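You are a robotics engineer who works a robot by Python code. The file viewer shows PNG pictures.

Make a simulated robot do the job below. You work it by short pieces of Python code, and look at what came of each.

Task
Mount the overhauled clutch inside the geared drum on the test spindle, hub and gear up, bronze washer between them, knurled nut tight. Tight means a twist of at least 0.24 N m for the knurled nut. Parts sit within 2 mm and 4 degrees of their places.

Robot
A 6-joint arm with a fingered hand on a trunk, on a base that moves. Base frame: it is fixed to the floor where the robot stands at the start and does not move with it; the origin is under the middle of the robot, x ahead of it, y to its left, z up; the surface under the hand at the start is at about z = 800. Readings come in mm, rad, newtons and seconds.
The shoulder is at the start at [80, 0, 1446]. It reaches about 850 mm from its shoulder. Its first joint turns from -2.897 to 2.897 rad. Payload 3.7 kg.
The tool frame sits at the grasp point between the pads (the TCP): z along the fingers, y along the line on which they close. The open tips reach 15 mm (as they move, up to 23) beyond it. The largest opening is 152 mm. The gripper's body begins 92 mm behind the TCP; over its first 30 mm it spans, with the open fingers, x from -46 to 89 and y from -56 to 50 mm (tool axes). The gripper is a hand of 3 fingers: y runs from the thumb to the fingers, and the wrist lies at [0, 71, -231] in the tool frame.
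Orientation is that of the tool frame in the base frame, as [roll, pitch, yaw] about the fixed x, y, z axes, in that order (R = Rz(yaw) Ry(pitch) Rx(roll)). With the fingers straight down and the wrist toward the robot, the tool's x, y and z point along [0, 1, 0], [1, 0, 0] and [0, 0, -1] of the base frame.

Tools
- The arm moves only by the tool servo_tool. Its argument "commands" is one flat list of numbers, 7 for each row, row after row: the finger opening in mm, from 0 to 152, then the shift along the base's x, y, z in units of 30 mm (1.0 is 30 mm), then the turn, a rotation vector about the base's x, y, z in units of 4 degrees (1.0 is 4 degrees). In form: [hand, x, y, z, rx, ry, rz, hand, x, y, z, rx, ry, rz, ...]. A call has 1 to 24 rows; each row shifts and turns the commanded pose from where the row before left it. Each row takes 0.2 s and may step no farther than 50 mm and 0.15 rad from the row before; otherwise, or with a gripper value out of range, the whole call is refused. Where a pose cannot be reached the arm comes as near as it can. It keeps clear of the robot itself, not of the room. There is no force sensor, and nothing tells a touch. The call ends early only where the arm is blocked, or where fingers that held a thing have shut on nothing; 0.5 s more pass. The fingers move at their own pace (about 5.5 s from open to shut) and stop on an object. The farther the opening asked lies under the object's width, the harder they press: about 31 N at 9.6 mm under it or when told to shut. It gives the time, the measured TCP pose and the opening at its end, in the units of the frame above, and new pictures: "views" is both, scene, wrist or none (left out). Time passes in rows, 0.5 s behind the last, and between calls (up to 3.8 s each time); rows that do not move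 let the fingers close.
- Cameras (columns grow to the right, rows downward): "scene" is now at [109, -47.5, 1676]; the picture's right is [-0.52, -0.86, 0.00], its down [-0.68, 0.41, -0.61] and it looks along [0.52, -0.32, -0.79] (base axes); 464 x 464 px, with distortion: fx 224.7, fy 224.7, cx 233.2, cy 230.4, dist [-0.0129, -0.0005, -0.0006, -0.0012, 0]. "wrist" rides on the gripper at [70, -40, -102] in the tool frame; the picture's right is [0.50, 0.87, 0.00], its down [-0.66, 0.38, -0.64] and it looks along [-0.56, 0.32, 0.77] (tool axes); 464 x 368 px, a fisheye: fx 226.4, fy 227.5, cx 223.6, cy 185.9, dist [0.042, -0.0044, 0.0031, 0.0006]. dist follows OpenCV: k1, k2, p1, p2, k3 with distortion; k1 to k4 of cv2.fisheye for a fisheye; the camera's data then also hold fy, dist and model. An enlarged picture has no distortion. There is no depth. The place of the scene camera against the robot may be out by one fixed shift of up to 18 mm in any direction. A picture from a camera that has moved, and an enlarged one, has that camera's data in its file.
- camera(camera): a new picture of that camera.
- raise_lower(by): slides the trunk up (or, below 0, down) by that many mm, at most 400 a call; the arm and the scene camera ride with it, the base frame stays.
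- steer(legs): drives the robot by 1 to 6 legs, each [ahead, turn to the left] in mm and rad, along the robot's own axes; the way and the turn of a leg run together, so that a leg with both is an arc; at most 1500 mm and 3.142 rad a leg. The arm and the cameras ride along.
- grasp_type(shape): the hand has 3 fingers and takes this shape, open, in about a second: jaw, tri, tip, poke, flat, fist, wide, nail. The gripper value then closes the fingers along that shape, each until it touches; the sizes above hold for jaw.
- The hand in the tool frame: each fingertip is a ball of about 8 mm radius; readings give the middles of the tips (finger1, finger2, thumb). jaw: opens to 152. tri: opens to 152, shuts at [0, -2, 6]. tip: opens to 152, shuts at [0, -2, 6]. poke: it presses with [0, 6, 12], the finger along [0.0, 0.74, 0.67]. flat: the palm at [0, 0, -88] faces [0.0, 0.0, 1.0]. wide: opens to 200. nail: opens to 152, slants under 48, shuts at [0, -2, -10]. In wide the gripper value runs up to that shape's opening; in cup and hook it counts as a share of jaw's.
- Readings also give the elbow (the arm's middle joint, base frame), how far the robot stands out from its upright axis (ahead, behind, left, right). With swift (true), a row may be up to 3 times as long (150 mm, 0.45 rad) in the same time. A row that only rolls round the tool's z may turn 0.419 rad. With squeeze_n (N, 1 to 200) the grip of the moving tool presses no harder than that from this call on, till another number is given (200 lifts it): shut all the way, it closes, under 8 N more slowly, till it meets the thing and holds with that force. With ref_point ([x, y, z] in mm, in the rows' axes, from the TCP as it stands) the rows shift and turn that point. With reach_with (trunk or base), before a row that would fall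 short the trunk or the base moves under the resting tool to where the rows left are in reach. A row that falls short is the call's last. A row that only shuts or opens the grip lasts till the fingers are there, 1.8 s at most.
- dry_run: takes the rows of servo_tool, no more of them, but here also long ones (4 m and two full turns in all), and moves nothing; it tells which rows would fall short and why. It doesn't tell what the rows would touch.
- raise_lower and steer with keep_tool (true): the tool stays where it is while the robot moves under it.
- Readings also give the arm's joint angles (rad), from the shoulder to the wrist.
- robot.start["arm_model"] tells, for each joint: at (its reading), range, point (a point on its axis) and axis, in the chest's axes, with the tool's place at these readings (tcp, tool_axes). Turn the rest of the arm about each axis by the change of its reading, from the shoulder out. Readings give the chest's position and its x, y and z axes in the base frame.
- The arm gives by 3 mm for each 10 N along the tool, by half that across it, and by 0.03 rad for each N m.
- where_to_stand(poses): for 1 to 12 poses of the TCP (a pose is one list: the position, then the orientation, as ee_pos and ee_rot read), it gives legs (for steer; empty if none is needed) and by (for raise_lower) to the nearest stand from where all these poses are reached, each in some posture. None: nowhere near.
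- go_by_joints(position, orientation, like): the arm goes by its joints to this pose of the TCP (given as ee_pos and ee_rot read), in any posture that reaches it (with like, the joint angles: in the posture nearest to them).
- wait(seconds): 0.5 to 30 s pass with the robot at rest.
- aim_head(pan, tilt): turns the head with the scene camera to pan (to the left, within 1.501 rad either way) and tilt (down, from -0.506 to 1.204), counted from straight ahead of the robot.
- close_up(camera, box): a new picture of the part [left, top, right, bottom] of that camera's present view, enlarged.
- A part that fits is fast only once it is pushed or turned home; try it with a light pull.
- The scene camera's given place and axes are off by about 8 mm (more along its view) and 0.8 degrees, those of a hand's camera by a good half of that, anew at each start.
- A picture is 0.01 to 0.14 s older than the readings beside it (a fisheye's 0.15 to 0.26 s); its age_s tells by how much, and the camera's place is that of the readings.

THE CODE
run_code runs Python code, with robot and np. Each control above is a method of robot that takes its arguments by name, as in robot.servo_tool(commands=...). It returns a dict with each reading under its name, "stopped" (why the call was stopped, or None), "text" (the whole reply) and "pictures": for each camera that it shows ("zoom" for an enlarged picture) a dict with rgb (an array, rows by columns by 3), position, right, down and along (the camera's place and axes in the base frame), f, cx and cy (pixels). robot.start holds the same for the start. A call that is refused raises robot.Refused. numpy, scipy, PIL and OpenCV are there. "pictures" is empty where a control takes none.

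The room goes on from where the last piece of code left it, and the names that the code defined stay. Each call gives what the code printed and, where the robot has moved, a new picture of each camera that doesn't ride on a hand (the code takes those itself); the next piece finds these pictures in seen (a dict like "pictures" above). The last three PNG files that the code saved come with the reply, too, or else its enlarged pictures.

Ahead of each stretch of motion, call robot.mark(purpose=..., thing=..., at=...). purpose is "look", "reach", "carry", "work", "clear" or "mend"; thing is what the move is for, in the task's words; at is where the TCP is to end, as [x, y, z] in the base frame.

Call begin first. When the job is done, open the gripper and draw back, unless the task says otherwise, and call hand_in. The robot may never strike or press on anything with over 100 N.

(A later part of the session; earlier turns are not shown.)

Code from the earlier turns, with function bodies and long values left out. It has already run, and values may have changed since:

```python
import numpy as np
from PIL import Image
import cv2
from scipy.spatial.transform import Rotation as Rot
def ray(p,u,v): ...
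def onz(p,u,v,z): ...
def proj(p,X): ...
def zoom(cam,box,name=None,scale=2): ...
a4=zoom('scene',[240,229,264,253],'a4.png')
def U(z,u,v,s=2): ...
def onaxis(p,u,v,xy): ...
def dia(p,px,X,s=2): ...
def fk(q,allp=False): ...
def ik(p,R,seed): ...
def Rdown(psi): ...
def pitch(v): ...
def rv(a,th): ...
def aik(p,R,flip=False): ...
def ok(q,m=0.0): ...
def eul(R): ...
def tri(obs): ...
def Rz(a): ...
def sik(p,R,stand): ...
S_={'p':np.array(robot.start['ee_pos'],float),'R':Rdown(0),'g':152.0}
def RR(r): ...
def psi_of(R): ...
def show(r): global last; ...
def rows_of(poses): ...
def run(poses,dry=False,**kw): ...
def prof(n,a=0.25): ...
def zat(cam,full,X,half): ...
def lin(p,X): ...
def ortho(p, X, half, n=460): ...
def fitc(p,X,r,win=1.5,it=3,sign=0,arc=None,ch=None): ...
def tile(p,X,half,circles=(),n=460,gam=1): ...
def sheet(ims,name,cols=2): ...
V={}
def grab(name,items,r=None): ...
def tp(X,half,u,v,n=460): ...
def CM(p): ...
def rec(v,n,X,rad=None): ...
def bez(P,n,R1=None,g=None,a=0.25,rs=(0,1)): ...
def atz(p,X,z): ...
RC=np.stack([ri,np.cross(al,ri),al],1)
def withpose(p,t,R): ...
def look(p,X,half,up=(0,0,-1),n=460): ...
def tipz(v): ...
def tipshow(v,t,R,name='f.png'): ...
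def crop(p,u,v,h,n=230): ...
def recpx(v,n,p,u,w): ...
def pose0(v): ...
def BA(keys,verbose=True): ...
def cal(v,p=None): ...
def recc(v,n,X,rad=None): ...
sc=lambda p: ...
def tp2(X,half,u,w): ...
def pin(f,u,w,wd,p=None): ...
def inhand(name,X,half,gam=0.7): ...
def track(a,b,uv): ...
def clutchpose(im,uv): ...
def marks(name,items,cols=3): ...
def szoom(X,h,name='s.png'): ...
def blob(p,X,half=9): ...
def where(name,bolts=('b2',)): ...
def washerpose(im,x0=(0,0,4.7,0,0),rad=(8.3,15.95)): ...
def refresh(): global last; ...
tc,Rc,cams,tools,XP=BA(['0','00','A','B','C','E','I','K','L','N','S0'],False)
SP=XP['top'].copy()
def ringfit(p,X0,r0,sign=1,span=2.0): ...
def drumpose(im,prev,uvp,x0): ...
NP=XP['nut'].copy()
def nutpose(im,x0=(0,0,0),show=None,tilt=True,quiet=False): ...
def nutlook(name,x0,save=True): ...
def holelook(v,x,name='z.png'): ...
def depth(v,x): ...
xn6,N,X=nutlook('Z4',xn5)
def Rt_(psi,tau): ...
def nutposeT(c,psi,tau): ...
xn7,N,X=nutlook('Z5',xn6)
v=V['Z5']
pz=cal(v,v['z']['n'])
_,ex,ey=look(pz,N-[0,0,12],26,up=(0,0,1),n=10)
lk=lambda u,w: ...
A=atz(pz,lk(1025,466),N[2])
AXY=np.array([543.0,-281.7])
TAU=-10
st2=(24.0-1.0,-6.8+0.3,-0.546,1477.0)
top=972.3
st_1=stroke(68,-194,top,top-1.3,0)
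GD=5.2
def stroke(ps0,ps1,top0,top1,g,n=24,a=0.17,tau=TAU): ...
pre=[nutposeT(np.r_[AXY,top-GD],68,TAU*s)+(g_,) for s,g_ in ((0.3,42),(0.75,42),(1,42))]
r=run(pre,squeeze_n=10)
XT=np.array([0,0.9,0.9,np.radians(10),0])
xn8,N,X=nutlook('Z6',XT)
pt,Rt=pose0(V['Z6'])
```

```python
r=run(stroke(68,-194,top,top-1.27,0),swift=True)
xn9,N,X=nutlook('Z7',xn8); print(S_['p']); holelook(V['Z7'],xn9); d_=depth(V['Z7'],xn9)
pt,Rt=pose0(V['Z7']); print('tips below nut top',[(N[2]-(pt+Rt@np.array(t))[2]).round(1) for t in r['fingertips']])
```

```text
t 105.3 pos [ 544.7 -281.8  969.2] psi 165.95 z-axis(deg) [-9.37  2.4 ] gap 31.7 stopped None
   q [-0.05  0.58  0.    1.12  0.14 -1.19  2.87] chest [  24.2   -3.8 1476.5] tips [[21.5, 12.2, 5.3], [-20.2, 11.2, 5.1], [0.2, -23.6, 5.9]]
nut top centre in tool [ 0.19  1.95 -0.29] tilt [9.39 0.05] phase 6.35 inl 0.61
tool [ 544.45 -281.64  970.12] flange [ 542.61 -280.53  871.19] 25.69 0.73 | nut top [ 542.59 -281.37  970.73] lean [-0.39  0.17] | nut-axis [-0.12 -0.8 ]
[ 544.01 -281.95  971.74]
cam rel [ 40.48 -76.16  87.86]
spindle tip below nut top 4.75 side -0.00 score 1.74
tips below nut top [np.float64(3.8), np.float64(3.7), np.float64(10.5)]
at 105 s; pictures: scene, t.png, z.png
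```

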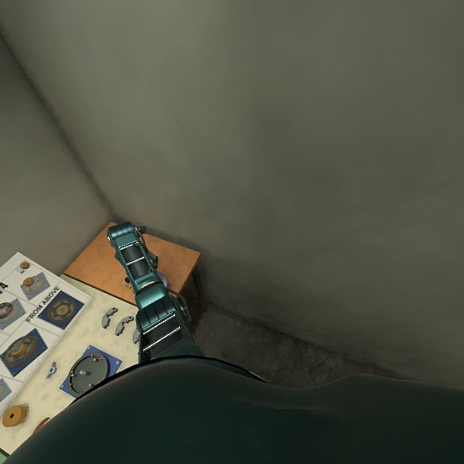

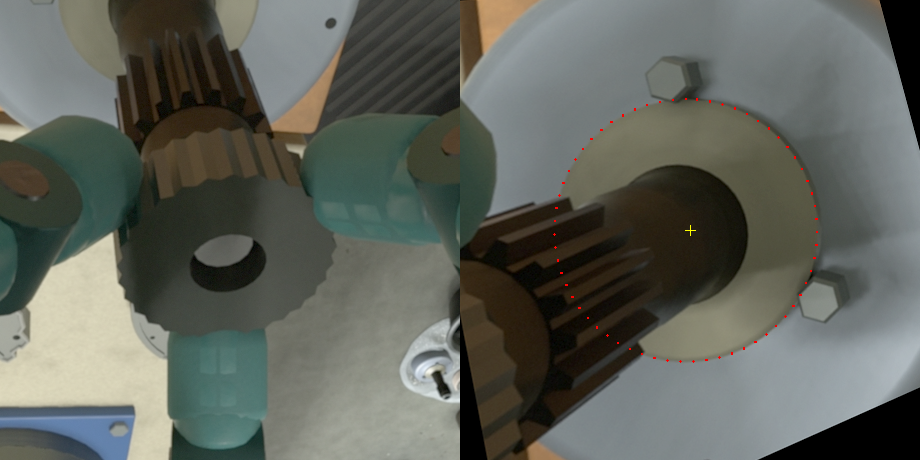

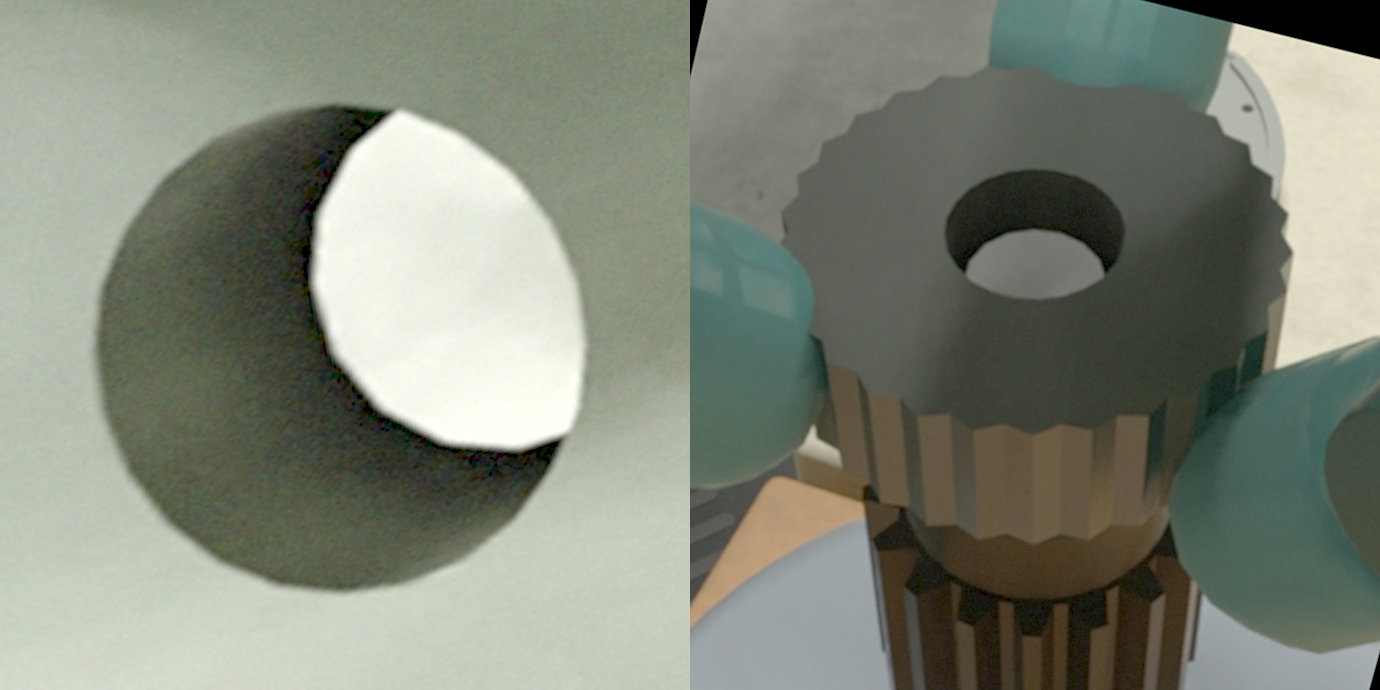

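```python
def cycle(name,d,xprev,ps1=-194):
    global top
    top=SP[2]+d+0.4
    rw=stroke(-194,138,top,top,47,n=22,a=0.18)
    poses=[(S_['p'],S_['R'],47)]+rw+[rw[-1][:2]+(0,)]
    r=run(poses,swift=True); assert r['stopped'] is None
    xa,N,X=nutlook(name+'a',xprev,save=False); da=depth(V[name+'a'],xa)
    pt,Rt=pose0(V[name+'a']); tb=np.array([(N[2]-(pt+Rt@np.array(t))[2]) for t in r['fingertips']]); print('tips below nut top',tb)
    assert tb.min()>1 and tb.max()<12 and 28<r['finger_gap']<35
    r=run(stroke(138,ps1,top,top-1.75*(138-ps1)/360,0,a=0.15),swift=True)
    xb,N,X=nutlook(name,xa); holelook(V[name],xb); db=depth(V[name],xb)
    return xb,db
xn10,d_=cycle('Z8',d_,xn9)
```

```text
t 111.9 pos [ 544.3 -282.2  970.8] psi 137.82 z-axis(deg) [-7.34  6.8 ] gap 31.3 stopped None
   q [-0.08  0.58  0.    1.12 -0.14 -1.2  -2.86] chest [  24.1   -5.2 1474.9] tips [[21.5, 12.2, 5.3], [-20.9, 11.7, 5.7], [0.2, -24.1, 6.4]]
nut top centre in tool [-0.26  2.48 -0.27] tilt [ 9.86 -0.09] phase 2.40 inl 0.70
tool [ 544.24 -282.69  970.53] flange [ 542.79 -280.6   871.19] 25.65 0.73 | nut top [ 542.64 -280.89  971.23] lean [0.02 0.27] | nut-axis [-0.14 -0.22]
spindle tip below nut top 4.75 side -0.00 score 1.64
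tips below nut top [ 3.84  4.23 11.2 ]
t 117.1 pos [ 545.5 -281.7  968.3] psi 166.35 z-axis(deg) [-9.44  2.35] gap 29.8 stopped None
   q [-0.05  0.58  0.    1.11  0.14 -1.19  2.87] chest [  23.8   -5.  1475. ] tips [[19.8, 11.6, 5.8], [-20.9, 11.7, 5.7], [-0.4, -22.5, 6.2]]
nut top centre in tool [-0.54  2.99 -0.3 ] tilt [9.53 0.11] phase 0.77 inl 0.62
tool [ 545.16 -282.05  969.01] flange [ 542.41 -279.69  871.19] 25.81 0.73 | nut top [ 542.48 -280.84  969.81] lean [-0.26  0.05] | nut-axis [ 0.01 -1.14]
cam rel [ 41.7  -76.87  87.71]
spindle tip below nut top 3.15 side -0.00 score 1.65
at 117 s; pictures: scene, t.png, z.png
```

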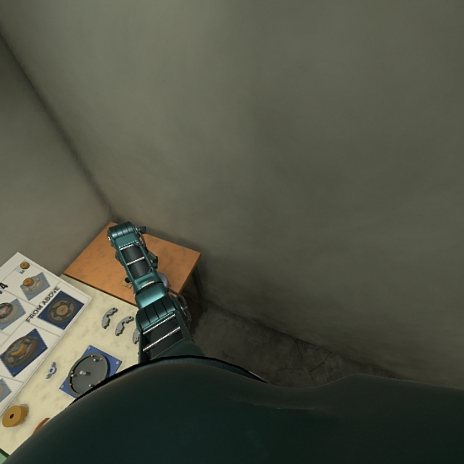

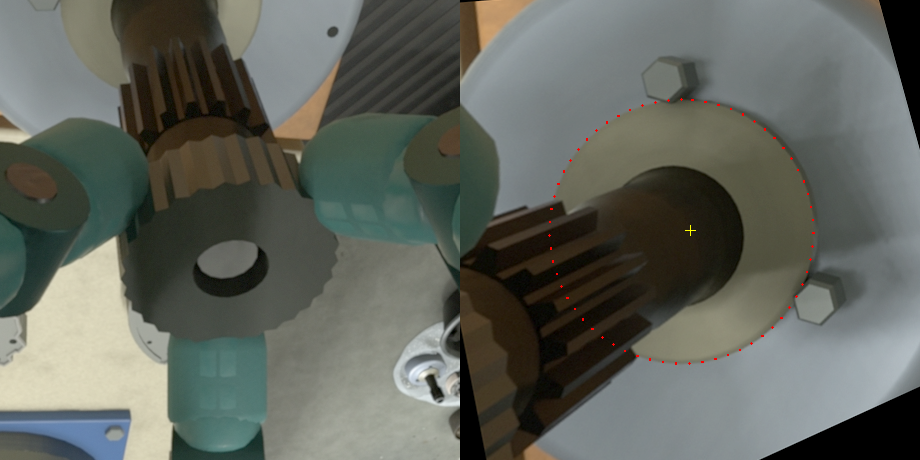

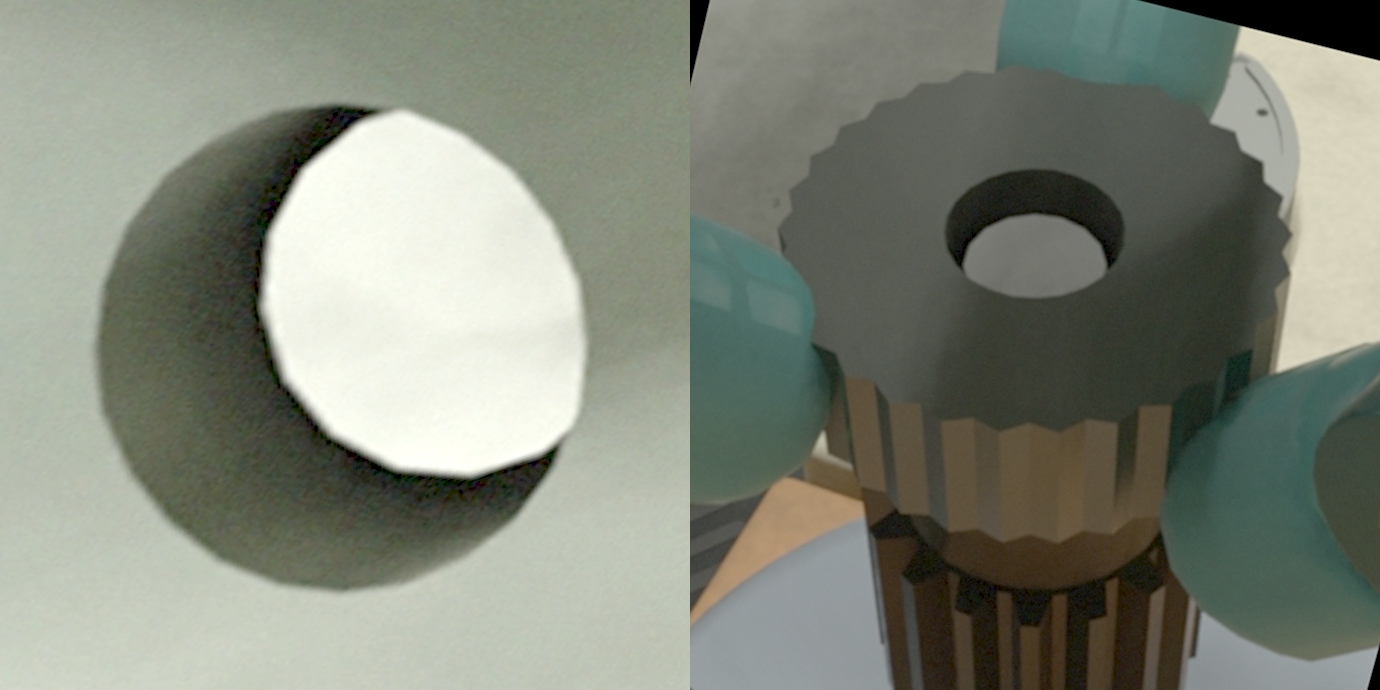

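```python
AXY=AXY+[-1.3,0.8]; GD=4.3
xn11,d_=cycle('Z9',d_,xn8)
```

```text
t 123.7 pos [ 543.8 -281.9  968.5] psi 138.51 z-axis(deg) [-7.27  6.88] gap 29.3 stopped None
   q [-0.08  0.57  0.    1.13 -0.13 -1.2  -2.87] chest [  24.5   -5.5 1475. ] tips [[20.9, 11.2, 5.7], [-19.8, 10.9, 5.9], [-0.2, -24.2, 7.5]]
nut top centre in tool [0.24 0.66 0.52] tilt [9.84 0.24] phase 9.25 inl 0.69
tool [ 542.93 -281.78  969.17] flange [ 542.23 -281.55  871.19] 25.54 0.71 | nut top [ 542.22 -281.46  968.77] lean [-0.05  0.27] | nut-axis [-0.02  0.15]
spindle tip below nut top 3.15 side -0.00 score 1.70
tips below nut top [ 3.4   3.36 11.21]
t 128.8 pos [ 543.2 -280.9  968.7] psi 166.35 z-axis(deg) [-9.39  2.8 ] gap 28.6 stopped None
   q [-0.05  0.58  0.    1.12  0.15 -1.19  2.87] chest [  24.1   -5.5 1474.9] tips [[21.2, 11.9, 6.7], [-19.8, 10.9, 5.9], [-0.2, -24.2, 7.5]]
nut top centre in tool [ 0.19  1.12 -0.05] tilt [9.31 1.08] phase 8.39 inl 0.64
tool [ 543.46 -281.05  968.8 ] flange [ 541.62 -279.85  871.19] 25.9 0.76 | nut top [ 542.35 -280.98  969.03] lean [-0.69 -0.4 ] | nut-axis [ 0.56 -1.22]
cam rel [ 40.13 -76.37  87.72]
spindle tip below nut top 1.60 side -0.00 score 1.51
at 129 s; pictures: scene, t.png, z.png
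```

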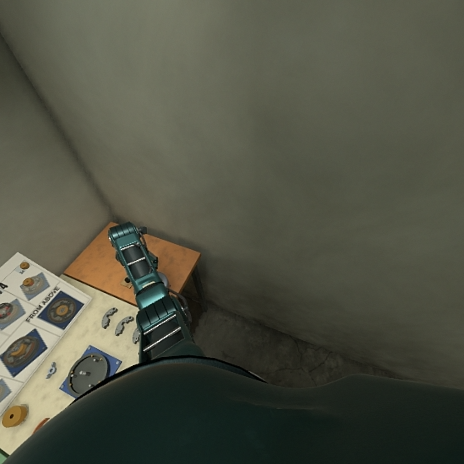

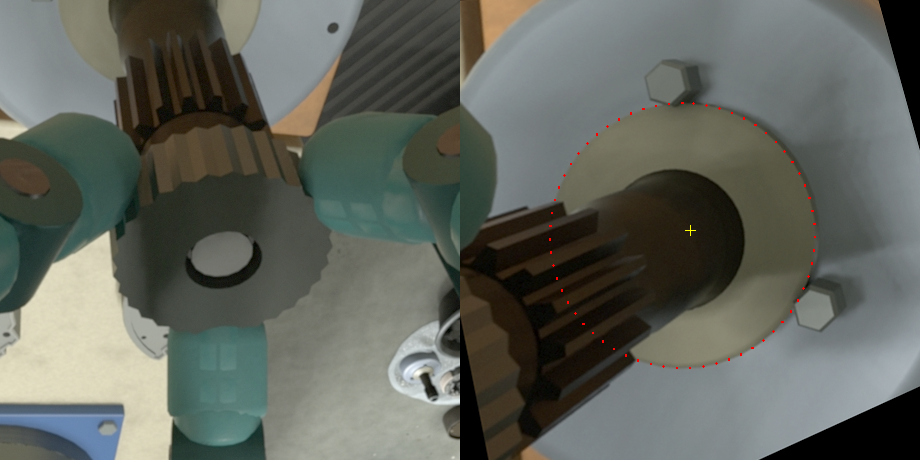

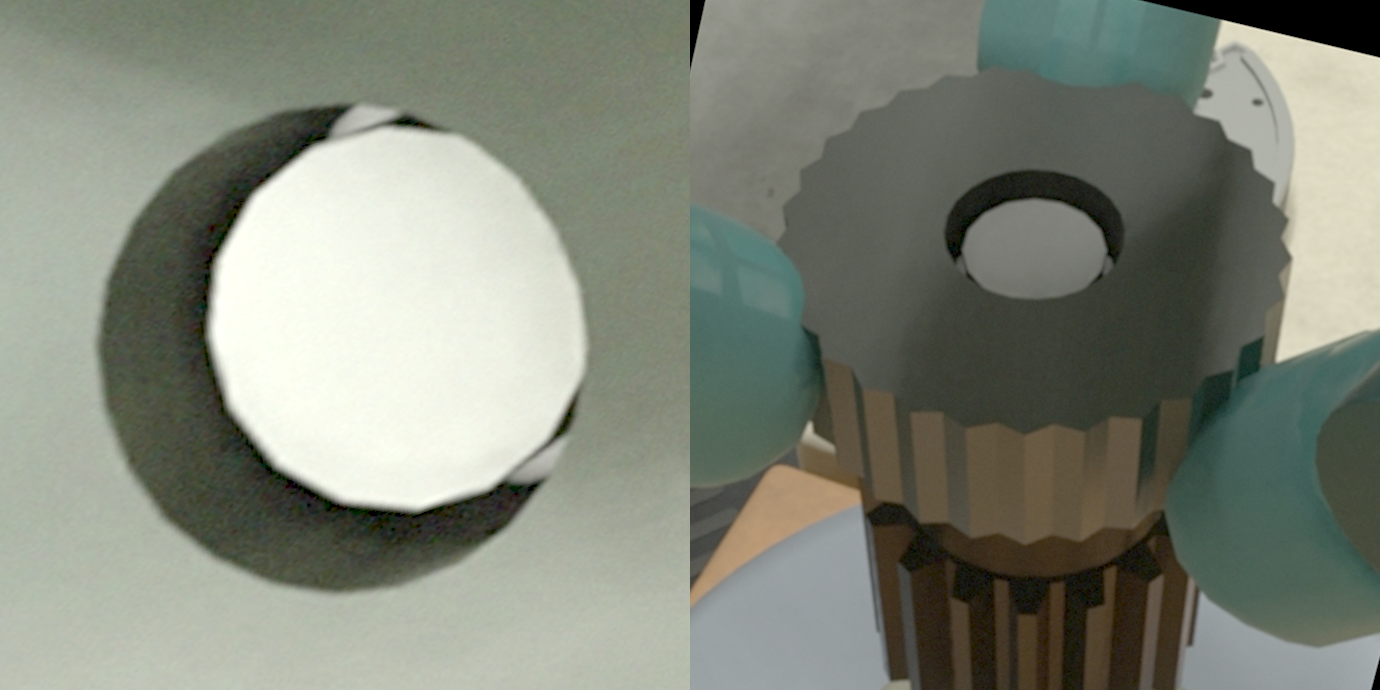

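```python
ims=[]
srcs=[cal(V['T'],V['T']['z']['nut']),withpose(V['A']['z']['nut'],*cams['A']),withpose(V['I']['z']['nut'],*cams['I']),withpose(a4,*cams['S0']),cal(V['Y'],V['Y']['z']['h'])]
items=[(p,NP) for p in srcs]+[(cal(V['Z'],V['Z']['z']['n']),np.array([541.47,-281.33,986.38]))]
for p,X0 in items:
    H,rh,f=ringfit(p,X0,6.3,sign=0,span=0.8); o=p['position']; e=(H-o)[:2]; L=np.linalg.norm(e); e/=L; h=o[2]-H[2]
    s=(np.arange(460)+0.5)/460*16-8; uu,vv=np.meshgrid(s,s)
    P=H+uu[...,None]*np.r_[e,0]+vv[...,None]*np.r_[-e[1],e[0],0]; u,w=lin(p,P); a=cv2.remap(p['rgb'],u.astype('f4'),w.astype('f4'),cv2.INTER_CUBIC)
    ims.append(Image.fromarray((255*(a/255.)**0.55).astype('u1'))); print('L %.1f h %.1f r %.2f'%(L,h,rh))
sheet(ims,'t.png',3)
```

```text
L 88.8 h 338.2 r 6.37
L 100.4 h 319.8 r 6.30
L 100.3 h 276.4 r 6.31
L 598.3 h 839.1 r 6.29
L 75.2 h 99.2 r 6.30
L 75.8 h 97.6 r 6.37
at 129 s; pictures: t.png
```

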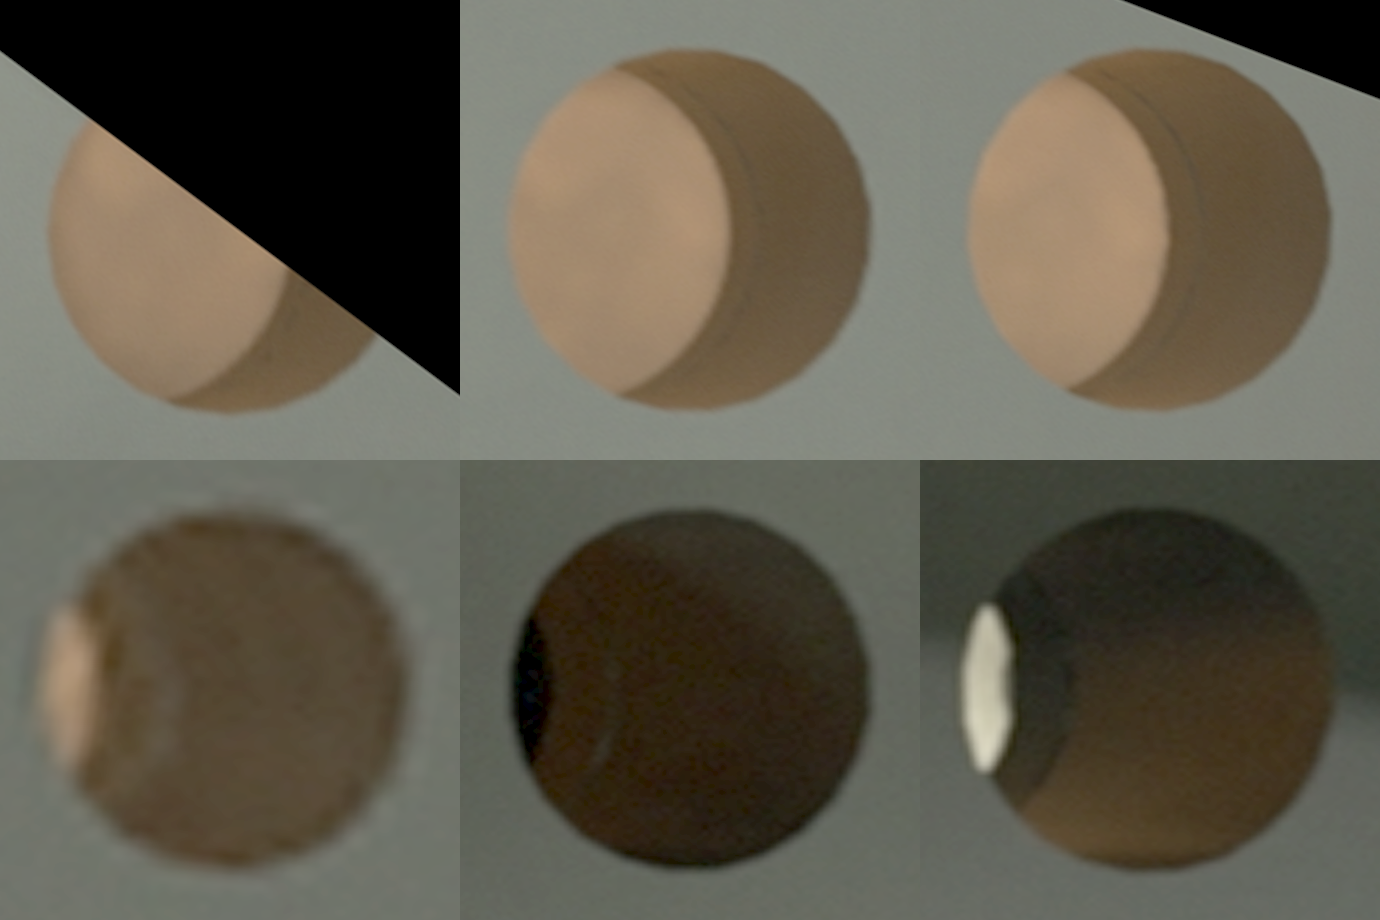

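```python
xn12,d_=cycle('Z10',d_,xn8)
st2=(24.0,-5.5,-0.546,1475.0)
for tau in (0,-3,-5,-6):
    ps=138
    while ok(sik(*nutposeT(np.r_[542.5,-281.2,960.5],ps,tau),st2),0.02) and sik(*nutposeT(np.r_[542.5,-281.2,960.5],ps,tau),st2)[3]>0.5 and ps>-194: ps-=1
    print(tau,ps)
```

```text
t 135.4 pos [ 544.4 -281.4  967.2] psi 138.39 z-axis(deg) [-7.41  6.81] gap 32.8 stopped None
   q [-0.08  0.58  0.    1.12 -0.13 -1.19 -2.86] chest [  24.4   -5.1 1474.9] tips [[20.4, 12.4, 6.5], [-19.8, 10.9, 5.9], [0.0, -24.2, 5.7]]
nut top centre in tool [-0.14  1.32  0.2 ] tilt [ 9.91 -0.07] phase 4.92 inl 0.55
tool [ 543.92 -281.79  966.91] flange [ 543.27 -281.36  871.19] 25.55 0.73 | nut top [ 543.02 -280.8   966.95] lean [0.03 0.38] | nut-axis [-0.24  0.65]
spindle tip below nut top 1.55 side -0.00 score 1.58
tips below nut top [4.34 3.85 9.91]
t 140.7 pos [ 543.7 -281.1  966. ] psi 166.07 z-axis(deg) [-9.84  2.85] gap 32.8 stopped None
   q [-0.05  0.58  0.    1.11  0.14 -1.19  2.87] chest [  25.5   -7.  1476.2] tips [[20.4, 12.4, 6.5], [-18.4, 11.0, 6.4], [0.0, -24.2, 5.7]]
nut top centre in tool [ 0.36  0.78 -0.71] tilt [9.57 1.09] phase 4.05 inl 0.60
tool [ 543.39 -281.17  966.45] flange [ 541.69 -280.27  871.19] 25.91 0.74 | nut top [ 542.68 -281.37  967.29] lean [-0.78 -0.49] | nut-axis [ 0.8  -1.22]
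cam rel [ 39.97 -76.23  86.9 ]
spindle tip below nut top 0.20 side -0.00 score 0.93
0 44
-3 36
-5 28
-6 24
at 141 s; pictures: scene, t.png, z.png
```

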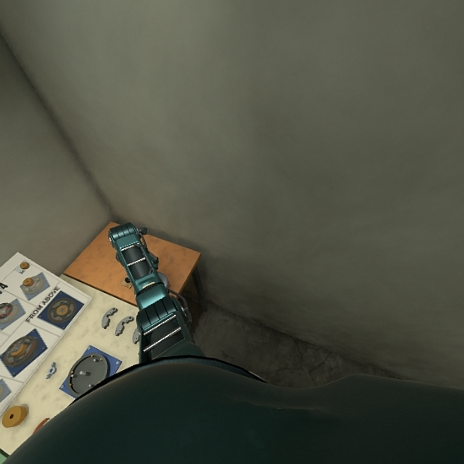

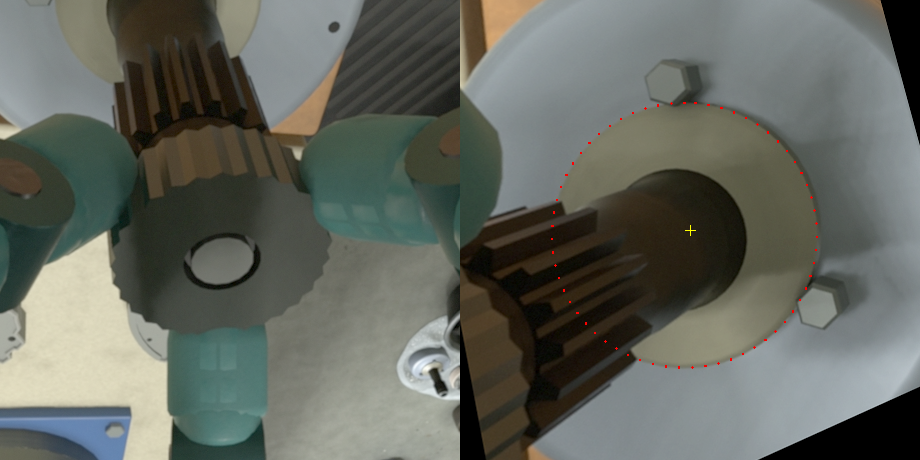

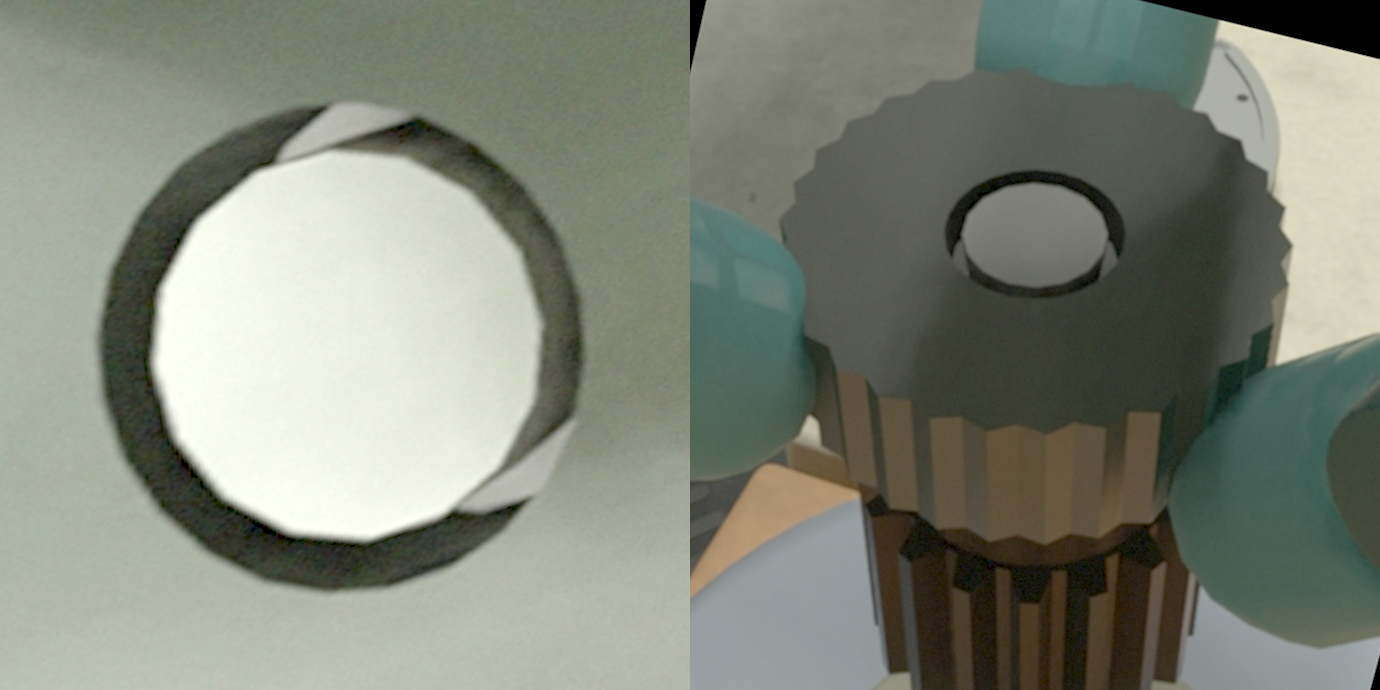

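```python
top=SP[2]+0.1+0.4; TF=-6; GD=4.8
rw=[nutposeT(np.r_[AXY,top-GD],-194+114*s,TAU+(TF-TAU)*s)+(46,) for s in prof(16,0.15)]
poses=[(S_['p'],S_['R'],46)]+rw+[rw[-1][:2]+(0,)]
run(poses,dry=True)
r=run(poses,squeeze_n=20)
def yawerr(r): return Rot.from_matrix(RR(r)@S_['R'].T).as_rotvec()
def tq(name,x):
    xb,N,X=nutlook(name,x); v=V[name]; holelook(v,xb); depth(v,xb)
    pt,Rt=pose0(v); print('rot error mrad: reading',1000*yawerr(last),'camera',1000*Rot.from_matrix(CM(v['full'])@RC.T@S_['R'].T).as_rotvec(),'tips below top',np.array([(N[2]-(pt+Rt@np.array(t))[2]) for t in last['fingertips']]))
    return xb
xf=tq('F0',np.array([0,0.6,0,np.radians(6),0]))
r=run(stroke(-80,-120,top,top-0.2,0,n=7,a=0.25,tau=TF))
xf=tq('F1',xf)
```

```text
rows 18 max step 0.38635135687721917 0.14638952786546247
every row is in reach
fingertips at the last pose, as now bent (base frame): [[564.0, -289.0, 960.0], [526.0, -295.0, 960.0], [538.0, -257.0, 957.0]]
t 146.5 pos [ 543.5 -279.4  963.7] psi -80.03 z-axis(deg) [ 1.06 -5.71] gap 30.6 stopped None
   q [ 0.    0.89  0.    0.48  0.44 -1.77  0.85] chest [  25.4   -5.1 1475.8] tips [[20.4, 12.4, 6.5], [-20.7, 11.5, 5.9], [0.2, -22.2, 4.0]]
nut top centre in tool [-14.37  11.46  17.79] tilt [4.08 0.93] phase 11.90 inl 0.39
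tool [ 542.83 -280.21  964.5 ] flange [ 542.36 -282.02  871.19] 25.7 0.82 | nut top [ 530.99 -295.72  947.97] lean [ 1.21 -1.56] | nut-axis [-11.07 -14.08]
cam rel [ 66.3   75.52 108.8 ]
spindle tip below nut top 11.80 side -0.50 score 0.03
rot error mrad: reading [ 3.25 -0.44 -0.53] camera [2.52 1.6  2.86] tips below top [-11.32 -11.83 -10.3 ]
t 148.2 pos [ 544.6 -280.4  963.4] psi -119.68 z-axis(deg) [-2.98 -5.12] gap 31.1 stopped None
   q [ 0.02  0.69  0.    0.88  0.59 -1.6   1.53] chest [  26.2   -5.4 1476.4] tips [[20.4, 12.4, 6.5], [-19.6, 12.4, 6.5], [0.2, -22.2, 4.0]]
nut top centre in tool [-13.52  12.44  17.81] tilt [4.17 0.28] phase 1.96 inl 0.25
tool [ 544.19 -280.66  964.1 ] flange [ 542.96 -282.21  871.19] 25.61 0.66 | nut top [ 525.39 -286.28  947.68] lean [-0.67 -1.65] | nut-axis [-17.73  -4.48]
cam rel [ 99.18  16.96 108.56]
spindle tip below nut top 11.80 side 0.60 score 0.02
rot error mrad: reading [1.48 0.31 5.6 ] camera [ 1.21 -0.35  3.16] tips below top [-11.23 -11.25 -10.15]
at 148 s; pictures: scene, t.png, z.png
```

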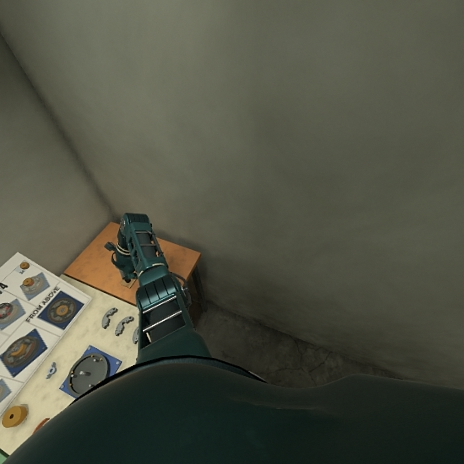

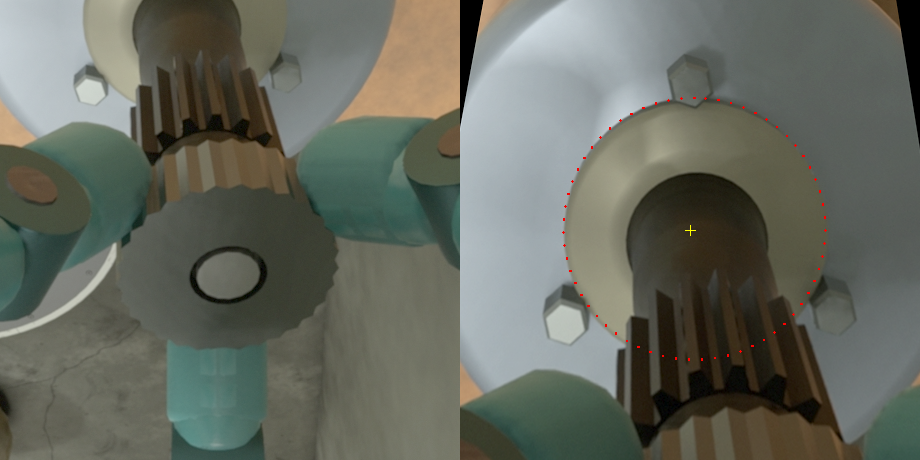

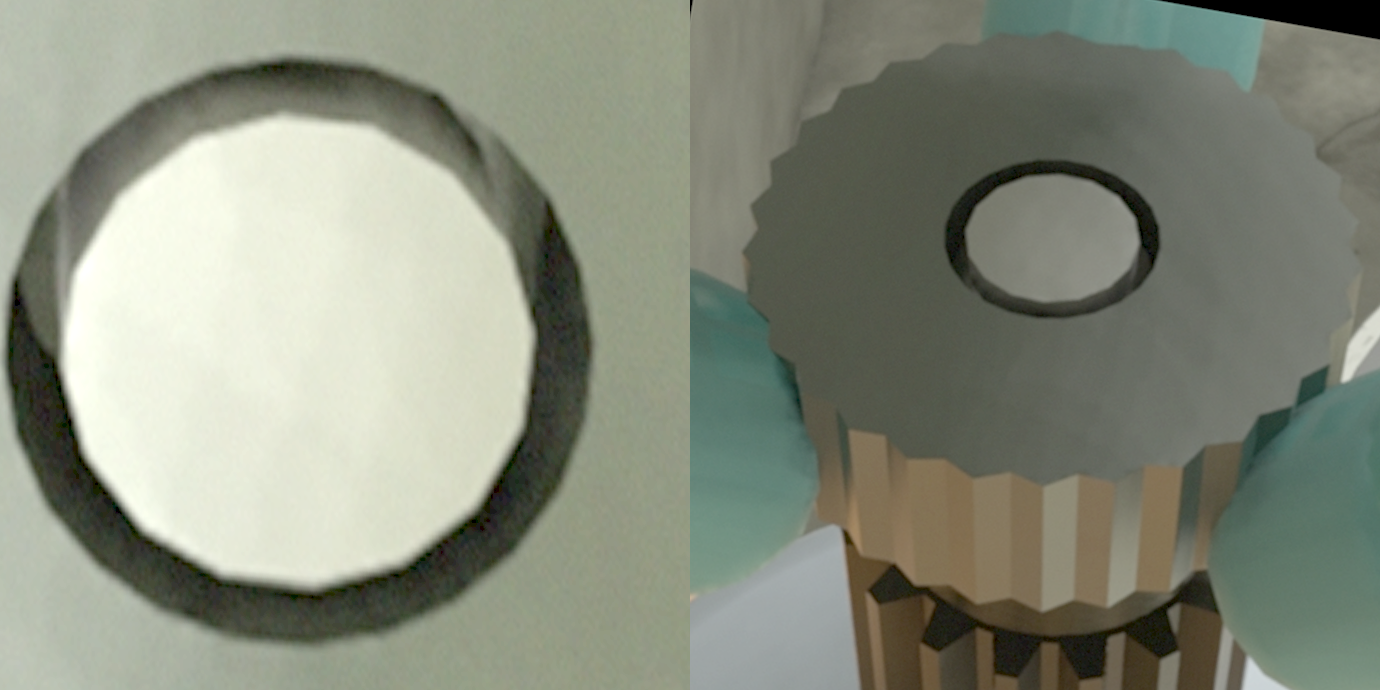

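```python
_ring=ringfit
def ringfit(p,X0,r0,sign=1,span=2.0):
    if abs(r0-6.3)<1e-6:
        best=None
        for dx in np.linspace(-2*span,2*span,9):
            for dy in np.linspace(-2*span,2*span,9):
                X,r_,f=fitc(p,np.array(X0)+[dx,dy,0],r0,0.7,sign=1,it=2); s=f-abs(r_/r0-1)*5
                if best is None or s>best[0]: best=(s,X,r_,f)
        return best[1:]
    return _ring(p,X0,r0,sign,span)
x0_=np.array([0,1.5,-2,np.radians(6),0])
for k in ('Z10','F0','F1'):
    x=nutpose(V[k]['z']['n'],xn12 if k=='Z10' else x0_); pt,Rt=pose0(V[k]); Rn_=Rt@Rot.from_rotvec([x[3],x[4],0]).as_matrix(); tdir=Rn_@[np.cos(x[5]),np.sin(x[5]),0]
    print(k,'world tooth heading mod 12: %.2f'%(np.degrees(np.arctan2(tdir[1],tdir[0]))%12),pt+Rt@x[:3],np.array([((pt+Rt@x[:3])[2]-(pt+Rt@np.array(t))[2]) for t in V[k]['r']['fingertips']]))
xf=x; print(S_['p'])
sheet([Image.fromarray((255*(V[k]['z']['n']['rgb']/255.)**0.7).astype('u1')).resize((690,690),Image.BICUBIC) for k in ('F0','F1')],'t.png',2)
refresh()
```

```text
nut top centre in tool [ 0.37  0.79 -0.72] tilt [9.67 1.03] phase 4.17 inl 0.59
Z10 world tooth heading mod 12: 0.03 [ 542.66 -281.38  967.3 ] [ 5.2   5.06 10.75]
nut top centre in tool [-0.74  2.51 -2.28] tilt [6.11 0.12] phase 10.43 inl 0.79
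F0 world tooth heading mod 12: 11.64 [ 542.5  -282.57  967.02] [7.73 7.23 8.76]
nut top centre in tool [-0.27  2.15 -2.77] tilt [5.89 0.64] phase 10.27 inl 0.70
F1 world tooth heading mod 12: 8.01 [ 543.04 -282.13  967.08] [8.17 8.14 9.25]
[ 542.01 -280.36  967.77]
camera-derived pose [ 543.77 -280.92  964.81] -119.82 [-2.96 -5.13]
at 148 s; pictures: t.png
```

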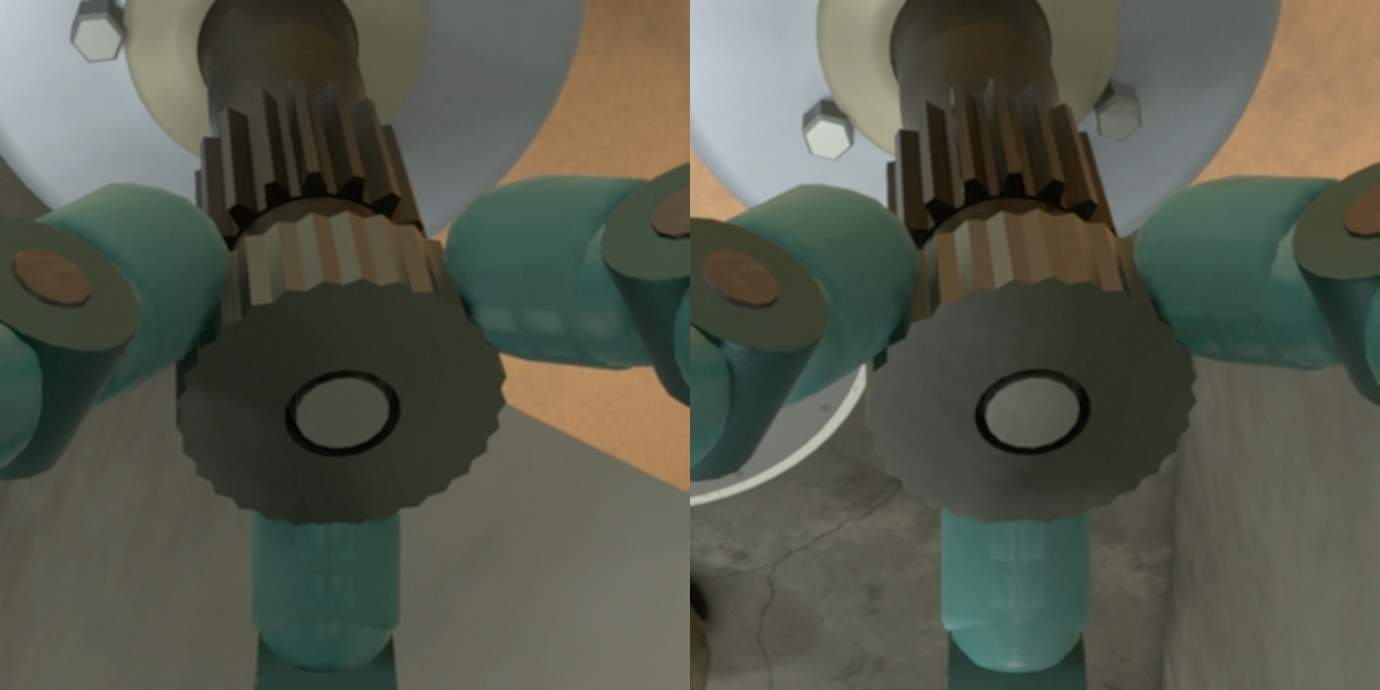

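```python
ps=-120; ph0=np.degrees(xf[5]); top-=0.2
for i,step in enumerate((26,24,24)):
    r=run(stroke(ps,ps-step,top,top+(0.5 if i==0 else -0.1),0,n=5,a=0.3,tau=TF)); ps-=step; top+=(0.5 if i==0 else -0.1)
    xf=tq('F%d'%(i+2),xf); lag=(ph0-np.degrees(xf[5])+1)%12-1; print('>>> psi',ps,'lag %.2f'%lag)
    if lag>1.0 or yawerr(r)[2]>0.008 or r['stopped']: break
```

```text
t 149.6 pos [ 543.4 -281.8  964.2] psi -145.75 z-axis(deg) [-4.79 -3.19] gap 31.1 stopped None
   q [ 0.02  0.61  0.    1.04  0.55 -1.41  1.96] chest [  26.7   -5.8 1476.4] tips [[20.4, 12.4, 6.5], [-19.6, 12.4, 6.5], [0.2, -22.2, 4.0]]
nut top centre in tool [ 0.31  1.72 -3.42] tilt [6.56 0.75] phase 10.20 inl 0.55
tool [ 543.15 -281.37  964.25] flange [ 540.66 -281.    871.19] 25.84 0.78 | nut top [ 542.2  -282.39  967.82] lean [ 1.   -0.08] | nut-axis [ 1.78 -1.42]
cam rel [ 78.03 -24.29  88.61]
spindle tip below nut top -0.25 side -0.00 score 1.20
rot error mrad: reading [ 3.14 -2.86  4.38] camera [ 4.48 -1.15  3.65] tips below top [8.83 8.75 9.79]
>>> psi -146 lag 0.07
t 151.1 pos [ 544.5 -282.3  963.6] psi -169.64 z-axis(deg) [-5.73 -0.99] gap 31.1 stopped None
   q [-0.    0.55  0.    1.15  0.4  -1.25  2.38] chest [  26.5   -5.5 1476.4] tips [[20.4, 12.4, 6.5], [-19.6, 12.4, 6.5], [0.2, -22.2, 4.0]]
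nut top centre in tool [-0.03  1.9  -2.88] tilt [5.46 0.65] phase 9.81 inl 0.66
tool [ 544.42 -282.58  963.7 ] flange [ 541.94 -281.35  871.19] 25.79 0.71 | nut top [ 542.84 -282.84  966.76] lean [-0.26 -0.69] | nut-axis [ 0.84 -1.66]
cam rel [ 61.85 -53.95  89.18]
spindle tip below nut top -0.25 side -0.00 score 1.02
rot error mrad: reading [ 1.54 -2.9   6.26] camera [ 0.04 -2.35  5.11] tips below top [8.27 8.26 9.3 ]
>>> psi -170 lag 0.47
t 152.6 pos [ 544.1 -282.7  963.1] psi 166.29 z-axis(deg) [-5.88  1.61] gap 31.1 stopped None
   q [-0.04  0.52  0.    1.2   0.17 -1.15  2.85] chest [  26.1   -5.9 1476.4] tips [[20.4, 12.4, 6.5], [-19.6, 12.4, 6.5], [0.2, -22.2, 4.0]]
nut top centre in tool [-0.52  2.24 -2.23] tilt [5.94 0.65] phase 10.20 inl 0.67
tool [ 544.37 -282.59  964.24] flange [ 542.06 -280.05  871.19] 25.89 0.71 | nut top [ 542.56 -281.62  966.7 ] lean [-0.27 -0.34] | nut-axis [ 0.43 -1.65]
cam rel [ 35.12 -75.5   89.27]
spindle tip below nut top -0.30 side -0.10 score 0.70
rot error mrad: reading [3.36 1.1  5.15] camera [6.28 1.   4.87] tips below top [7.69 7.51 8.81]
>>> psi -194 lag 0.07
at 153 s; pictures: scene, t.png, z.png
```

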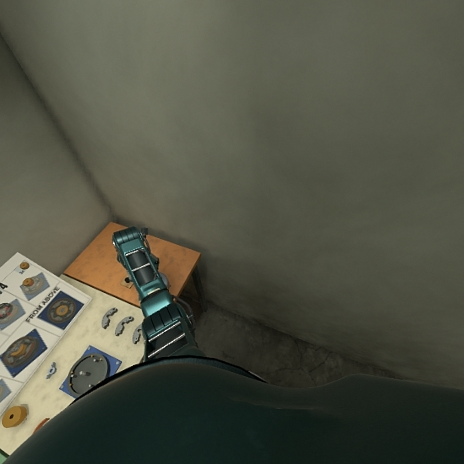

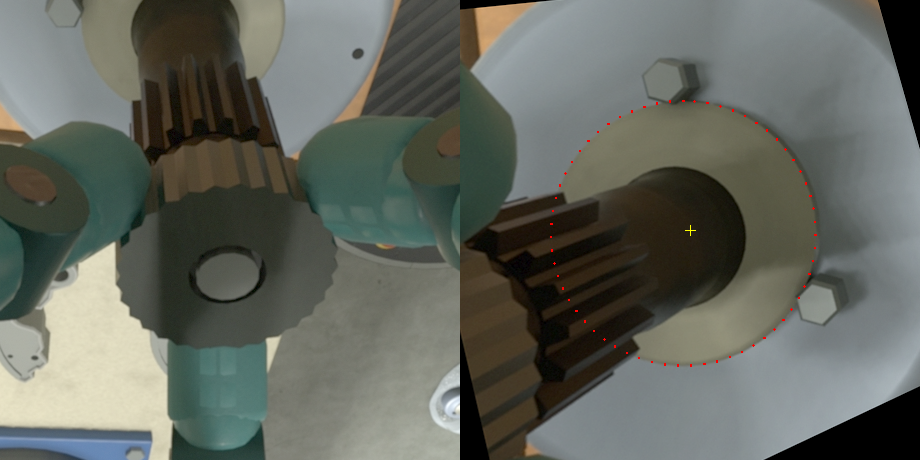

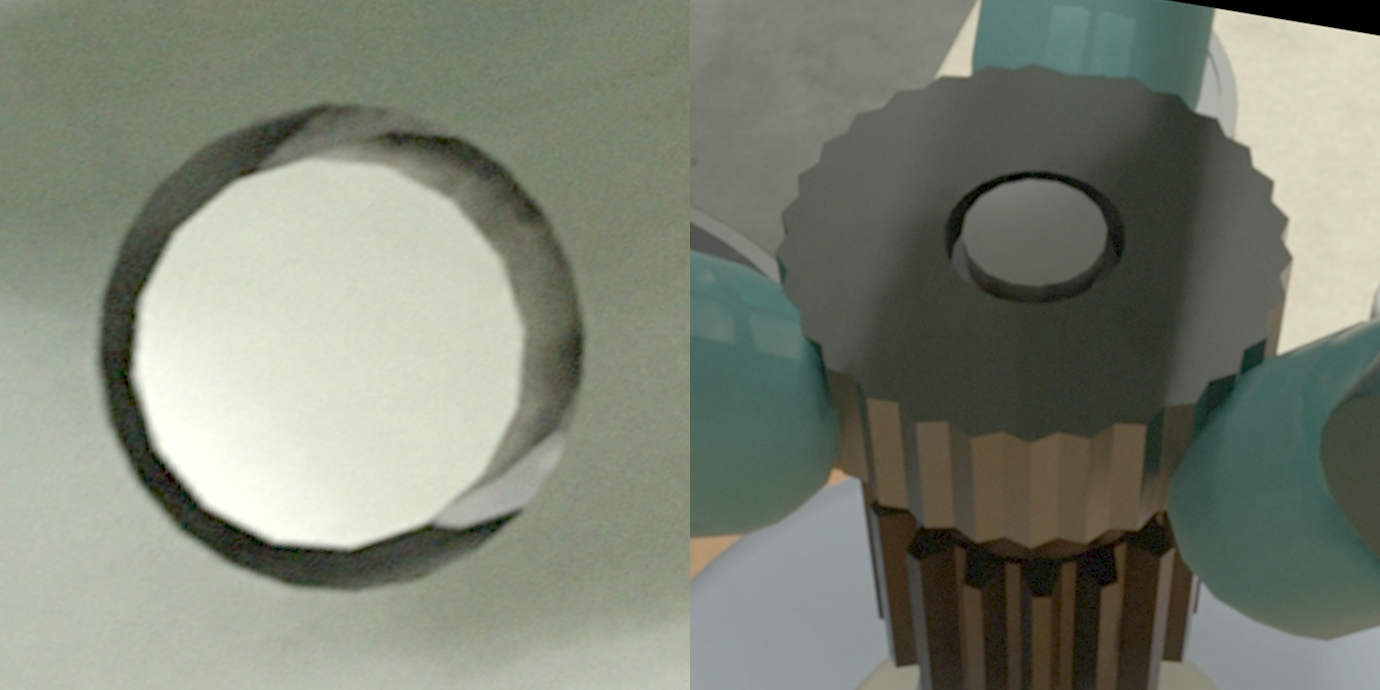

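```python
top=SP[2]-0.4+1.6; AXY=AXY+[-0.8,0.3]
rw=stroke(-194,-84,top,top,46,n=16,a=0.15,tau=TF)
r=run([(S_['p'],S_['R'],46)]+rw+[rw[-1][:2]+(0,)],squeeze_n=20)
xf=tq('G0',np.array([0,1,-1,np.radians(6),0]))
ps=-84; ph0=np.degrees(xf[5])
for i,step in enumerate((30,27,27,26)):
    r=run(stroke(ps,ps-step,top,top-0.13,0,n=5,a=0.25,tau=TF)); ps-=step; top-=0.13
    xf=tq('G%d'%(i+1),xf); lag=(ph0-np.degrees(xf[5])+1)%12-1; print('>>> psi',ps,'lag %.2f'%lag)
    if lag>1.3 or yawerr(r)[2]>0.009 or r['stopped']: break
```

```text
t 158.5 pos [ 541.6 -281.2  964.8] psi -83.81 z-axis(deg) [ 0.75 -5.88] gap 30.1 stopped None
   q [ 0.01  0.84  0.    0.58  0.47 -1.79  0.93] chest [  25.    -6.1 1475.4] tips [[20.7, 12.0, 5.7], [-19.8, 11.0, 5.9], [0.5, -21.4, 6.8]]
nut top centre in tool [ 0.71  2.22 -0.05] tilt [ 6.18 -0.01] phase 0.27 inl 0.65
tool [ 541.23 -280.42  965.55] flange [ 542.48 -281.76  871.19] 25.56 0.82 | nut top [ 542.18 -282.53  965.83] lean [0.08 0.24] | nut-axis [-0.29 -0.72]
cam rel [57.28 58.43 92.01]
spindle tip below nut top -0.25 side -0.00 score 0.63
rot error mrad: reading [ 1.33 -1.87  3.28] camera [ 0.72 -1.79  2.03] tips below top [4.66 5.04 9.26]
t 159.9 pos [ 542.3 -281.   965.3] psi -113.61 z-axis(deg) [-2.43 -5.28] gap 31.2 stopped None
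   q [ 0.03  0.72  0.    0.84  0.59 -1.65  1.43] chest [  25.7   -5.7 1475.9] tips [[20.7, 12.0, 5.7], [-19.5, 11.2, 4.7], [0.2, -22.4, 4.9]]
nut top centre in tool [ 1.05  2.14 -0.57] tilt [6.04 0.07] phase 11.52 inl 0.64
tool [ 542.33 -280.44  965.38] flange [ 541.62 -282.46  871.19] 25.78 0.66 | nut top [ 542.47 -282.76  966.17] lean [0.01 0.22] | nut-axis [ 0.85 -0.24]
cam rel [78.68 21.98 91.31]
spindle tip below nut top -0.45 side -0.00 score 0.77
rot error mrad: reading [3.67 0.57 6.88] camera [3.73 2.04 6.99] tips below top [5.29 4.27 7.94]
>>> psi -114 lag 0.75
t 161.3 pos [ 542.1 -280.   965.2] psi -139.96 z-axis(deg) [-4.41 -3.34] gap 31.1 stopped None
   q [ 0.02  0.62  0.    1.02  0.57 -1.46  1.86] chest [  25.6   -5.5 1475.9] tips [[20.7, 12.0, 5.7], [-18.6, 11.0, 6.2], [0.2, -22.4, 4.9]]
nut top centre in tool [ 1.42  1.74 -1.23] tilt [5.94 0.35] phase 9.51 inl 0.59
tool [ 541.95 -280.21  965.64] flange [ 540.36 -281.52  871.19] 25.79 0.79 | nut top [ 541.63 -282.34  967.02] lean [0.37 0.14] | nut-axis [ 1.36 -0.79]
cam rel [ 79.37 -15.75  90.87]
spindle tip below nut top -0.60 side 0.10 score 1.08
rot error mrad: reading [ 9.03 -3.09 18.1 ] camera [ 6.45 -3.8  14.75] tips below top [5.97 6.42 8.43]
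>>> psi -141 lag 2.76
at 161 s; pictures: scene, t.png, z.png
```

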